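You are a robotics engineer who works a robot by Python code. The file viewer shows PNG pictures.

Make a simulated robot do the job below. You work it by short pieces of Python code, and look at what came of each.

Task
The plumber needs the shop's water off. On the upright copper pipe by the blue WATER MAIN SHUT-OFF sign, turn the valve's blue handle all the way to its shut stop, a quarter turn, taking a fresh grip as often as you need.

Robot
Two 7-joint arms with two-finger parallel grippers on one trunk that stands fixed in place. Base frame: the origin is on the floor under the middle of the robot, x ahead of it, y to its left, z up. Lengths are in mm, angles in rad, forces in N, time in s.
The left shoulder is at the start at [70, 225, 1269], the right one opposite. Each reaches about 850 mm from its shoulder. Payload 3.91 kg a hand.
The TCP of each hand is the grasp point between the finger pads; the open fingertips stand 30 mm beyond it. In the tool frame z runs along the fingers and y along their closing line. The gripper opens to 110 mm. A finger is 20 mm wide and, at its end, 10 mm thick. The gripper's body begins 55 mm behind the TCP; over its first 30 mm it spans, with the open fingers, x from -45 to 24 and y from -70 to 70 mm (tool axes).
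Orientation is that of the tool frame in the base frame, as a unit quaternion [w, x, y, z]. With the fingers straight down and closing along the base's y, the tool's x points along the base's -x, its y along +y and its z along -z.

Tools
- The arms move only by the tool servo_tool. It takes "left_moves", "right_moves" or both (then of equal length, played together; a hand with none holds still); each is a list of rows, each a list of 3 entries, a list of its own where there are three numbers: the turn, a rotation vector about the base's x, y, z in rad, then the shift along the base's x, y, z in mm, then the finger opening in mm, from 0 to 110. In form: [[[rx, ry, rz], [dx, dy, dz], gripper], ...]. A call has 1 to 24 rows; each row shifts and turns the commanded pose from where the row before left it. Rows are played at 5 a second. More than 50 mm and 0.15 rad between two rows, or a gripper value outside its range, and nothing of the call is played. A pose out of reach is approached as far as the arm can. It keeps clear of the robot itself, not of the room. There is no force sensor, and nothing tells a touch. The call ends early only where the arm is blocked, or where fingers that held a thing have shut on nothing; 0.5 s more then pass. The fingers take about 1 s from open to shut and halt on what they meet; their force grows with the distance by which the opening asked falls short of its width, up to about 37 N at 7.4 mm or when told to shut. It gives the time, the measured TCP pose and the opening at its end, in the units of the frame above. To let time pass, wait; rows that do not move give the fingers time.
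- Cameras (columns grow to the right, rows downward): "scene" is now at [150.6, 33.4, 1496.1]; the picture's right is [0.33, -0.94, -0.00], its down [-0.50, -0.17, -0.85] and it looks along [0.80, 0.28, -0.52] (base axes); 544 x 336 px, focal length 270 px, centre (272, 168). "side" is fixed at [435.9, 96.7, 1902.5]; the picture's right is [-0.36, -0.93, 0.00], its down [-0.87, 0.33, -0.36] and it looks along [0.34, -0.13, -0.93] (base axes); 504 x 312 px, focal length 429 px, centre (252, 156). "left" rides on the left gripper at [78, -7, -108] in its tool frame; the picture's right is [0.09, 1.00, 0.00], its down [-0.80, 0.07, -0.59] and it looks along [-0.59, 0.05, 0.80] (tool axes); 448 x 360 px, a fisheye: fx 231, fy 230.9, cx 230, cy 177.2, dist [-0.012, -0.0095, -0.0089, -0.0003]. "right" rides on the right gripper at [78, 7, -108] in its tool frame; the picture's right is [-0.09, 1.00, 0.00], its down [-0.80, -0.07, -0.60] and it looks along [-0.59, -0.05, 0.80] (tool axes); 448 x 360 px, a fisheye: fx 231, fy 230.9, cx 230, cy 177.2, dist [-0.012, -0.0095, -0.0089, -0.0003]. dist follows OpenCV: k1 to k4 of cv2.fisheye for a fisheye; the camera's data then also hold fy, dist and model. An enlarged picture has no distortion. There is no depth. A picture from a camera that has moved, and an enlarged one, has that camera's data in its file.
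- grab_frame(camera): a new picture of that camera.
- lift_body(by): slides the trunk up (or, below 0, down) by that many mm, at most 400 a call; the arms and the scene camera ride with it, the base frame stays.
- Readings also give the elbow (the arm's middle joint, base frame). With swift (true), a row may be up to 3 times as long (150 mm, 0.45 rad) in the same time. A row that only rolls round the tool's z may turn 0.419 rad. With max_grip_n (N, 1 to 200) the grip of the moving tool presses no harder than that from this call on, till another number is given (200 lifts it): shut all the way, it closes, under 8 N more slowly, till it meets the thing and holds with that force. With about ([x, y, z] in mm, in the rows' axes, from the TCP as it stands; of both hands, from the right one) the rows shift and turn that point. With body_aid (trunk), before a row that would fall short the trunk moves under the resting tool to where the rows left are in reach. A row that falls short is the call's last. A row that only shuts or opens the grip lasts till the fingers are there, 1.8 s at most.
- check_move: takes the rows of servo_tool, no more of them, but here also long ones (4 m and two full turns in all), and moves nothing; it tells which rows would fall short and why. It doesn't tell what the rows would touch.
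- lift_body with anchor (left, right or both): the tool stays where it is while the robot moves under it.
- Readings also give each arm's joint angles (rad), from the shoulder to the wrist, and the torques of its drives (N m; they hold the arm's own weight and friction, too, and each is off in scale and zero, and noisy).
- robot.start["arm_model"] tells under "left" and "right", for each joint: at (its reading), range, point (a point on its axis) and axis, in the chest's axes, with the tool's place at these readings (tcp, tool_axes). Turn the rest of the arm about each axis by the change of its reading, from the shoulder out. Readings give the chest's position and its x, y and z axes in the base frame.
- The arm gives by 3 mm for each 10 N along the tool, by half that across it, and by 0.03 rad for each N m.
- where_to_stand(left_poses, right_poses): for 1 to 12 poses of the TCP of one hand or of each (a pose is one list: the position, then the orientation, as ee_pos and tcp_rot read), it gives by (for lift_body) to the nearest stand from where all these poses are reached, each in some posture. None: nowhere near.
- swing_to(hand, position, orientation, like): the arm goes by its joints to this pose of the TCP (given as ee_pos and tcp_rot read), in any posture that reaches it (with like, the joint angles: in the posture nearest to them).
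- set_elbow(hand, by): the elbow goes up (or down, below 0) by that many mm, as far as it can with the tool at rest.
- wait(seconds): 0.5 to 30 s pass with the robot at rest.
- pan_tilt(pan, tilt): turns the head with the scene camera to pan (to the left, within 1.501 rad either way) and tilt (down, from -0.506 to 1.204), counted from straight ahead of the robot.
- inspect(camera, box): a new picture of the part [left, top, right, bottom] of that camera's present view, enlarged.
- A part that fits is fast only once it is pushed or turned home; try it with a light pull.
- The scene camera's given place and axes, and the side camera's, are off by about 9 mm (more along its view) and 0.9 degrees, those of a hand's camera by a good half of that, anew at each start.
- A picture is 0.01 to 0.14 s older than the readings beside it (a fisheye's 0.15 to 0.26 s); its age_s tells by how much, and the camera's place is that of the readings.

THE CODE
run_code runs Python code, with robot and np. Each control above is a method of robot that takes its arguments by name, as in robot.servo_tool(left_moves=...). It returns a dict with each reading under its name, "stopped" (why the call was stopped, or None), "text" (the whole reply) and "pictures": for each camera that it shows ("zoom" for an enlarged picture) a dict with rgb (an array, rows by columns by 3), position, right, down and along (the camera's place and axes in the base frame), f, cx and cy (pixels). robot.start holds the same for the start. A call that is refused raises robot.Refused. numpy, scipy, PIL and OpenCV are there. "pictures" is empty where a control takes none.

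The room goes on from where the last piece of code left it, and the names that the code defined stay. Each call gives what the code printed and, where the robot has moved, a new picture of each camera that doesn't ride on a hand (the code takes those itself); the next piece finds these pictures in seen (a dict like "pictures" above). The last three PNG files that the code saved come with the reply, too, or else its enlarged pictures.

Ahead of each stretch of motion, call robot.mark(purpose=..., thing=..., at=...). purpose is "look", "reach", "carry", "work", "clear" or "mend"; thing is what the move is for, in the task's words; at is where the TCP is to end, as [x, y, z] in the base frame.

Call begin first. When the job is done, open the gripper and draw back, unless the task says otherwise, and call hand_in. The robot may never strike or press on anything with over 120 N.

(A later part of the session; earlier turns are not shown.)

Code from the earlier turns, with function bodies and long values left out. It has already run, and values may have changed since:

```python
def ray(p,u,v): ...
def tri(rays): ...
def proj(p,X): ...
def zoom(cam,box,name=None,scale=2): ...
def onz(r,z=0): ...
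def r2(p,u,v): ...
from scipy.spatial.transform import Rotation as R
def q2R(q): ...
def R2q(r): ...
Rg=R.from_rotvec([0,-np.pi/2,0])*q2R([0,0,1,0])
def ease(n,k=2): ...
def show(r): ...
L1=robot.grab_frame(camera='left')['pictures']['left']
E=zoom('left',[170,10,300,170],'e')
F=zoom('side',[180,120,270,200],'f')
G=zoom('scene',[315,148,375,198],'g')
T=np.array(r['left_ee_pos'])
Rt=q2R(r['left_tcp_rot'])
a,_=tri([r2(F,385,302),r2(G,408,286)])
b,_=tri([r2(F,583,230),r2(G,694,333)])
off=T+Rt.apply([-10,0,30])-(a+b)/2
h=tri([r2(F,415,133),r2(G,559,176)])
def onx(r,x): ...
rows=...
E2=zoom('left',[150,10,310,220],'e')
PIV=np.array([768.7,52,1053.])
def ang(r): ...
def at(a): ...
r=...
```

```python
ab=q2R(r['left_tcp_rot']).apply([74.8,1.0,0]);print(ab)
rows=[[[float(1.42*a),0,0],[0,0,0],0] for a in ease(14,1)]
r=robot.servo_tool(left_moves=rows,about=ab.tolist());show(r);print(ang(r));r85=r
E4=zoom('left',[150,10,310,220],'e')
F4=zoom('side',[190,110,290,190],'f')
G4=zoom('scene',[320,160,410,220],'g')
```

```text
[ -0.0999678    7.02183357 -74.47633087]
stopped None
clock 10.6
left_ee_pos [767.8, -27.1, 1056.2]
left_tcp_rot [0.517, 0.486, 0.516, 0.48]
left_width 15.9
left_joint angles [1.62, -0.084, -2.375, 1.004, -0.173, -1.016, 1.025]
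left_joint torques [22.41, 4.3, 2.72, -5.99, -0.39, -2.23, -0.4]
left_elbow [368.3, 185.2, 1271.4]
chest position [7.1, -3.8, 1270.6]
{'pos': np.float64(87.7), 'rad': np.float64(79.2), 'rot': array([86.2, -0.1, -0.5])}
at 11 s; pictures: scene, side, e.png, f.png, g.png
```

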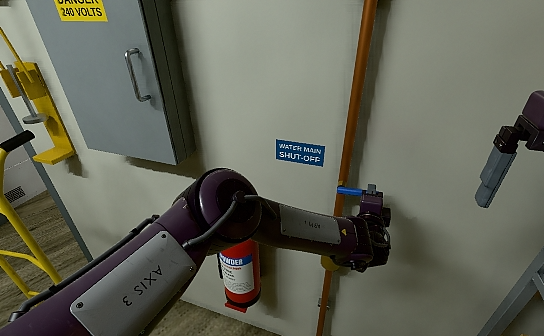

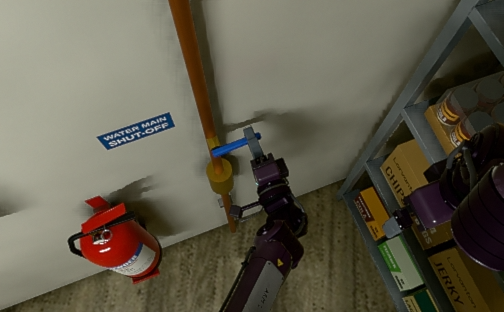

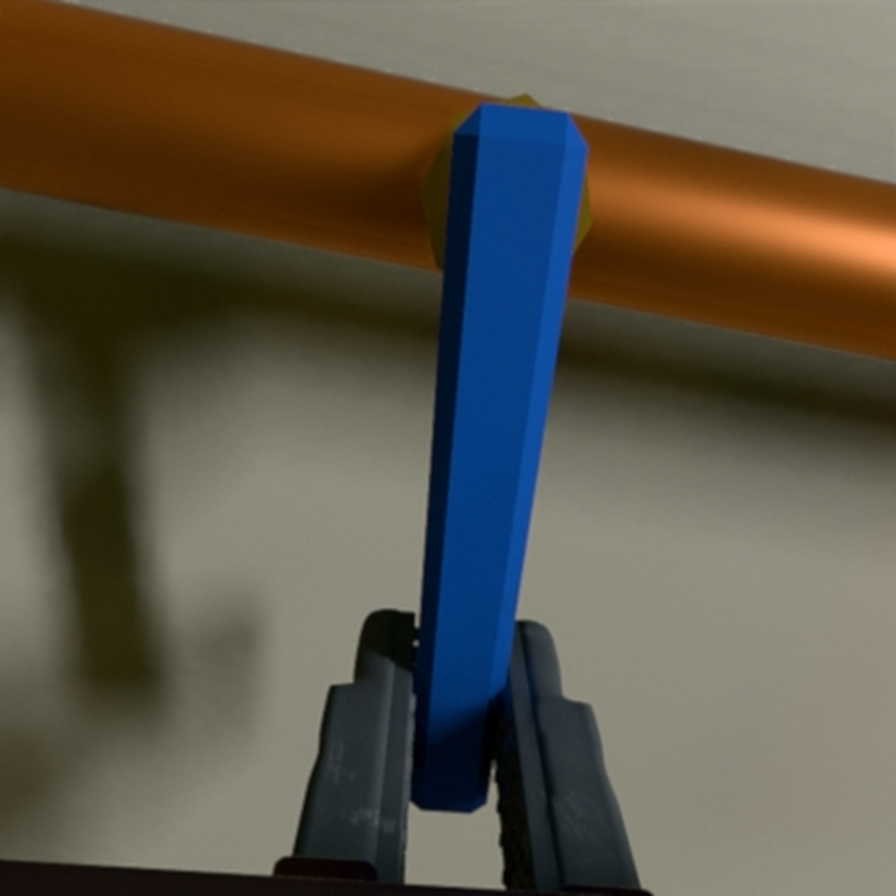

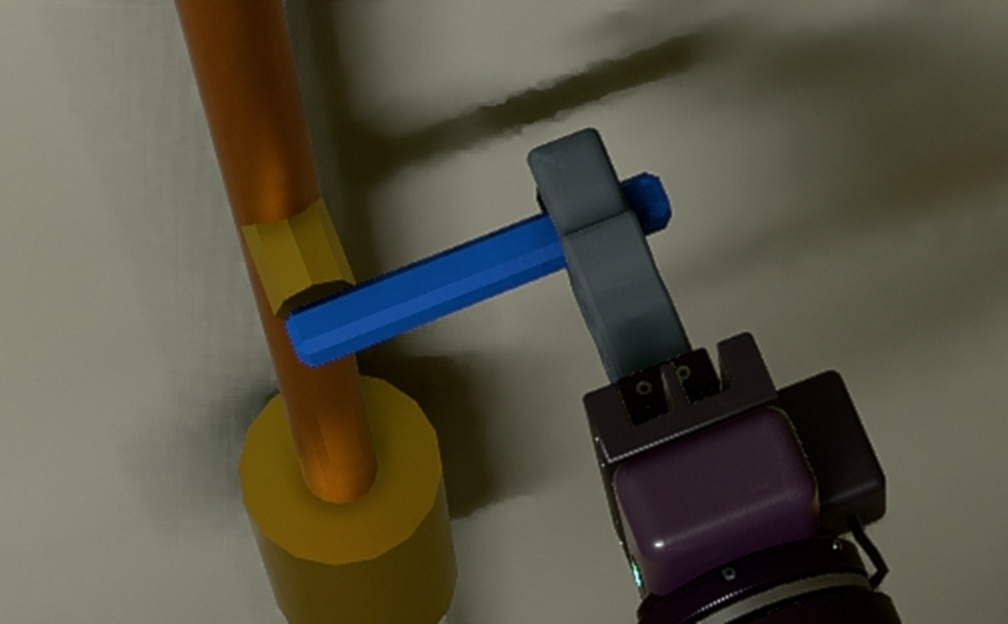

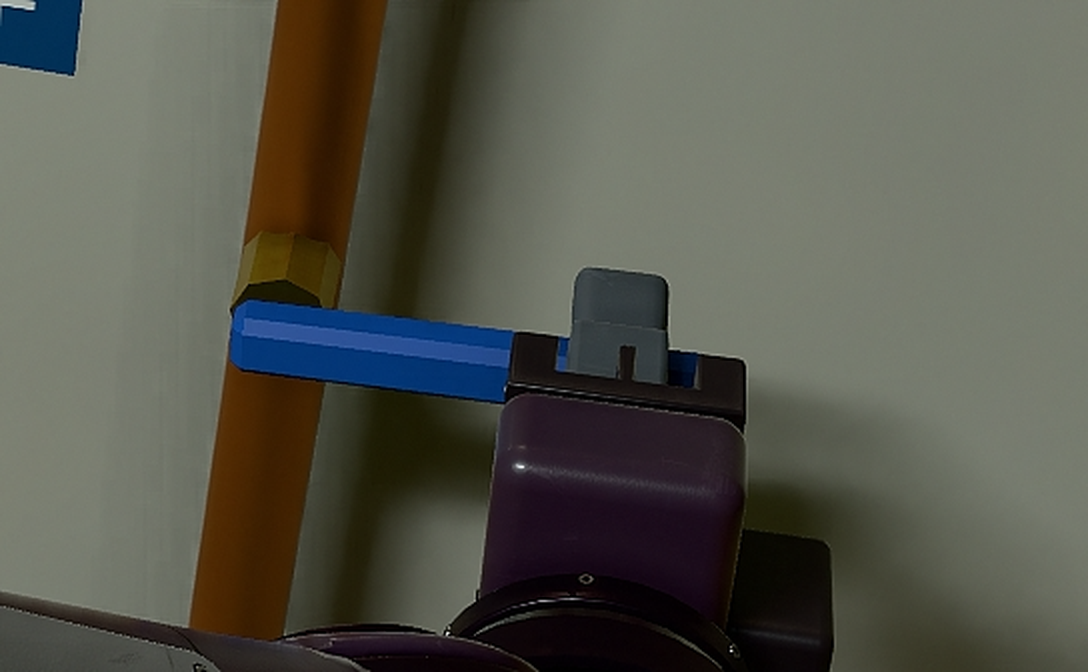

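```python
def handle_angle(p):
    im=p['rgb'].astype(float)
    blue=(im[...,2]>1.5*im[...,0]+12)&(im[...,2]>im[...,1]*1.25)
    cop=(im[...,0]>1.35*im[...,1])&(im[...,0]>1.7*im[...,2])&(im[...,0]>35)
    H=[];P=[]
    for v in range(90,290,2):
        u=np.where(blue[v])[0]
        if len(u)>15: H.append((onx(ray(p,u.min(),v),774)+onx(ray(p,u.max(),v),774))/2)
    for u in list(range(5,195,2))+list(range(315,443,2)):
        v=np.where(cop[:,u])[0]
        if len(v)>30 and v.min()>0: P.append((onx(ray(p,u,v.min()),820)+onx(ray(p,u,v.max()),820))/2)
    H=np.array(H);P=np.array(P)
    ah=90+np.degrees(np.arctan(np.polyfit(H[:,1],H[:,2],1)[0]))
    ap=-np.degrees(np.arctan(np.polyfit(P[:,2],P[:,1],1)[0]))
    return round(ah,2),round(ap,2),round(ah-ap,2)
print('before',handle_angle(E4))
ab=q2R(r['left_tcp_rot']).apply([74.8,1.0,0])
rows=[[[a,0,0],[0,0,0],0] for a in (0.045,0.04,0.03)]
r=robot.servo_tool(left_moves=rows,about=ab.tolist());show(r);print(ang(r));r92=r
E5=zoom('left',[150,10,310,220],'e')
print('after',handle_angle(E5))
```

```text
before (np.float64(85.87), np.float64(0.52), np.float64(85.35))
stopped None
clock 11.5
left_ee_pos [768.0, -28.1, 1050.6]
left_tcp_rot [0.494, 0.507, 0.495, 0.504]
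left_width 15.9
left_joint angles [1.587, -0.077, -2.36, 0.981, -0.119, -1.019, 0.869]
left_joint torques [19.7, 4.25, 1.94, -4.74, -1.12, -1.62, -1.02]
left_elbow [368.2, 190.2, 1258.5]
chest position [6.9, -2.5, 1269.8]
{'pos': np.float64(91.7), 'rad': np.float64(80.1), 'rot': array([91.3,  0.1, -0.3])}
after (np.float64(90.43), np.float64(0.48), np.float64(89.95))
at 12 s; pictures: scene, side, e.png
```

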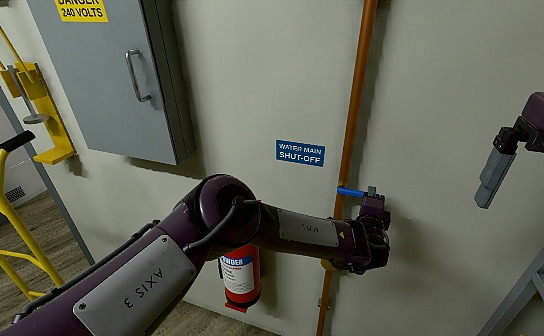

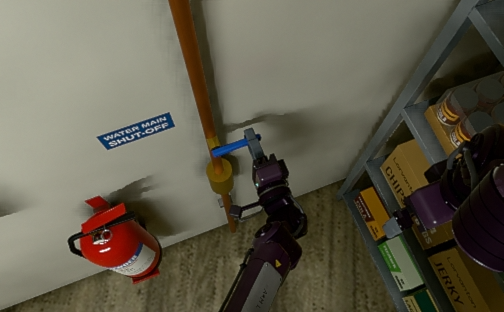

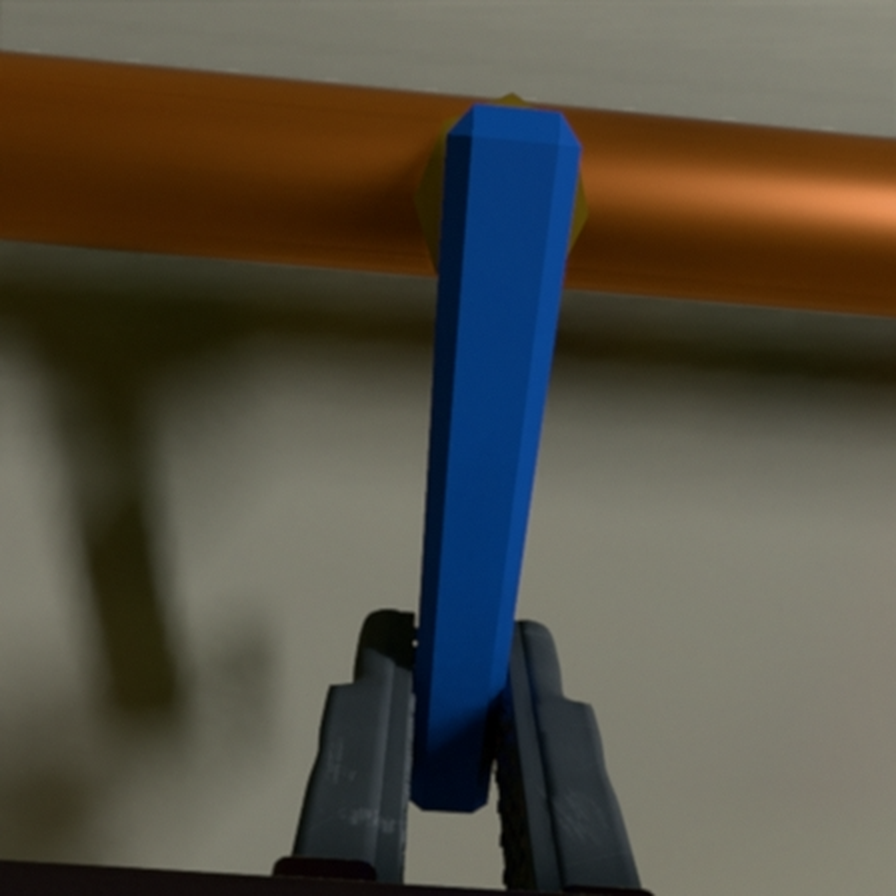

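```python
p=np.array(r['left_ee_pos'])
robot.mark(purpose='clear',thing="the valve's blue handle",at=(p+[-140,0,0]).tolist())
rows=[[[0,0,0],[0,0,0],45]]+[[[0,0,0],[-d,0,0],g] for d,g in zip((15,30,40,35,20),(60,75,90,110,110))]
c=robot.check_move(left_moves=rows)['text'];print(c)
if 'every row' in c:
    r=robot.servo_tool(left_moves=rows);show(r)
    E6=zoom('left',[170,0,300,130],'e')
    F6=zoom('side',[190,110,290,190],'f')
    G6=zoom('scene',[320,160,410,220],'g')
```

```text
every row is in reach
stopped None
clock 13.8
left_ee_pos [627.1, -22.1, 1049.1]
left_tcp_rot [0.485, 0.516, 0.485, 0.513]
left_width 109.9
left_joint angles [1.686, 0.099, -2.285, 1.602, -0.18, -1.45, 0.829]
left_joint torques [17.5, -0.48, 6.13, -1.97, 0.78, -0.8, 0.0]
left_elbow [370.0, 240.9, 1292.8]
chest position [5.6, -1.0, 1269.8]
at 14 s; pictures: scene, side, e.png, f.png, g.png
```

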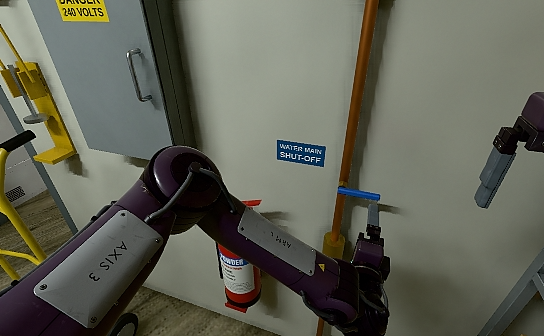

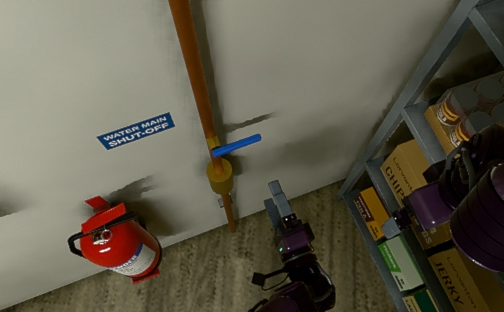

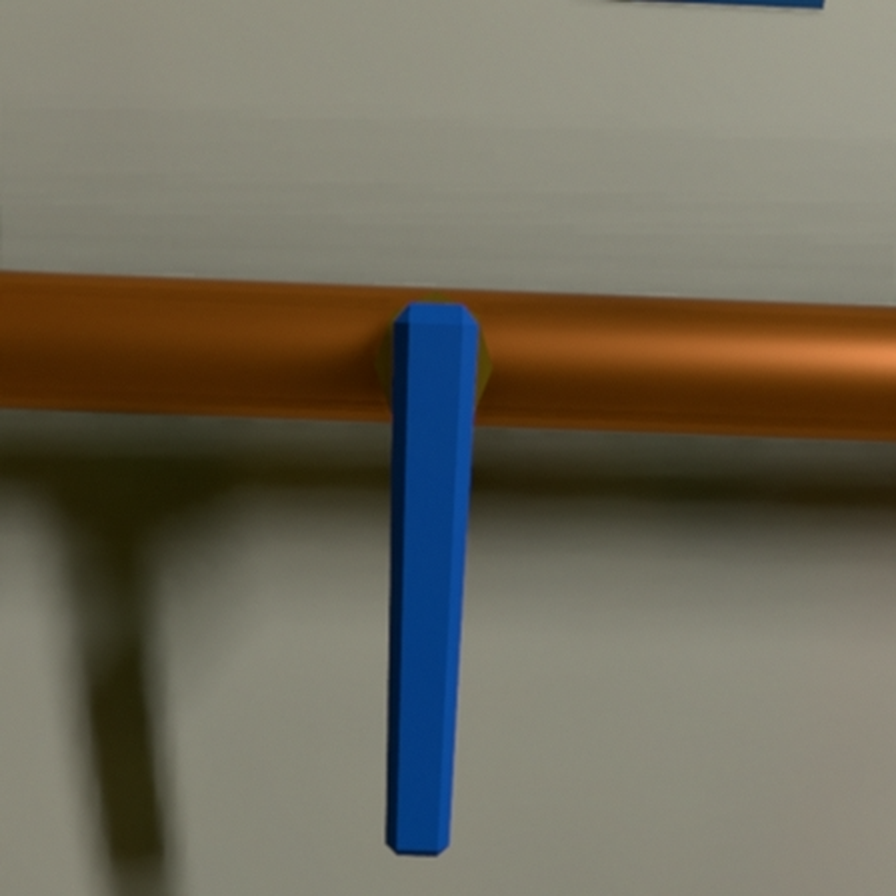

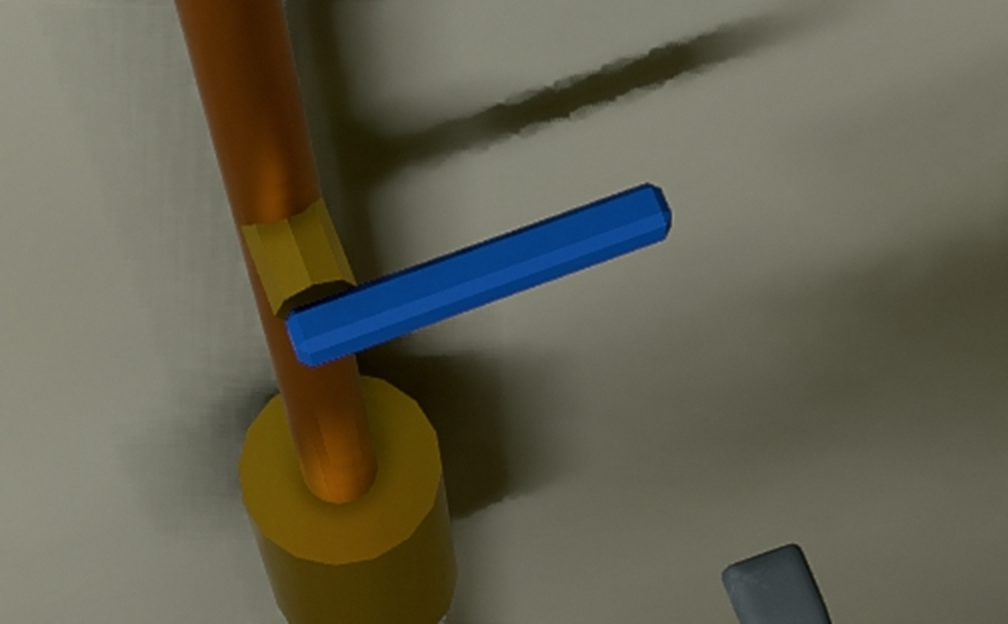

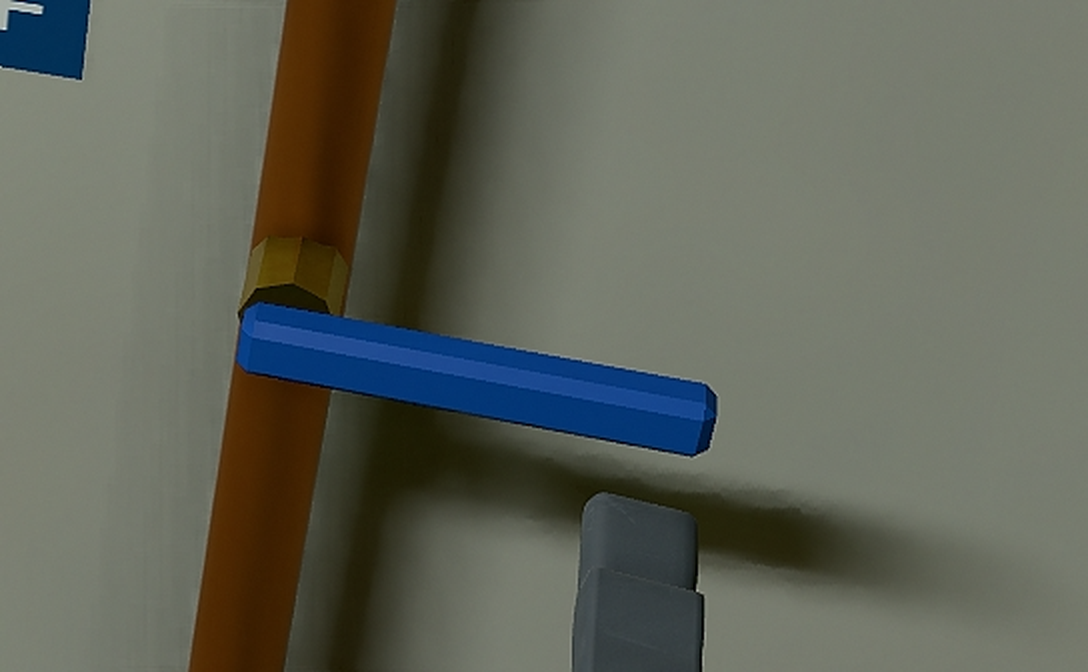

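```python
print(handle_angle(E6))
a=onx(r2(E6,436,324),771);b=onx(r2(E6,418,850),771)
print(a,b,90+np.degrees(np.arctan2(a[2]-b[2],a[1]-b[1])))
```

```text
(np.float64(89.83), np.float64(0.11), np.float64(89.71))
[ 771.           56.29083299 1050.02948631] [ 771.          -47.12524582 1050.01649964] 90.00719502918575
at 14 s; pictures: none, as the robot has not moved
```

Request:
hand_in()

```text
Handed in.
```

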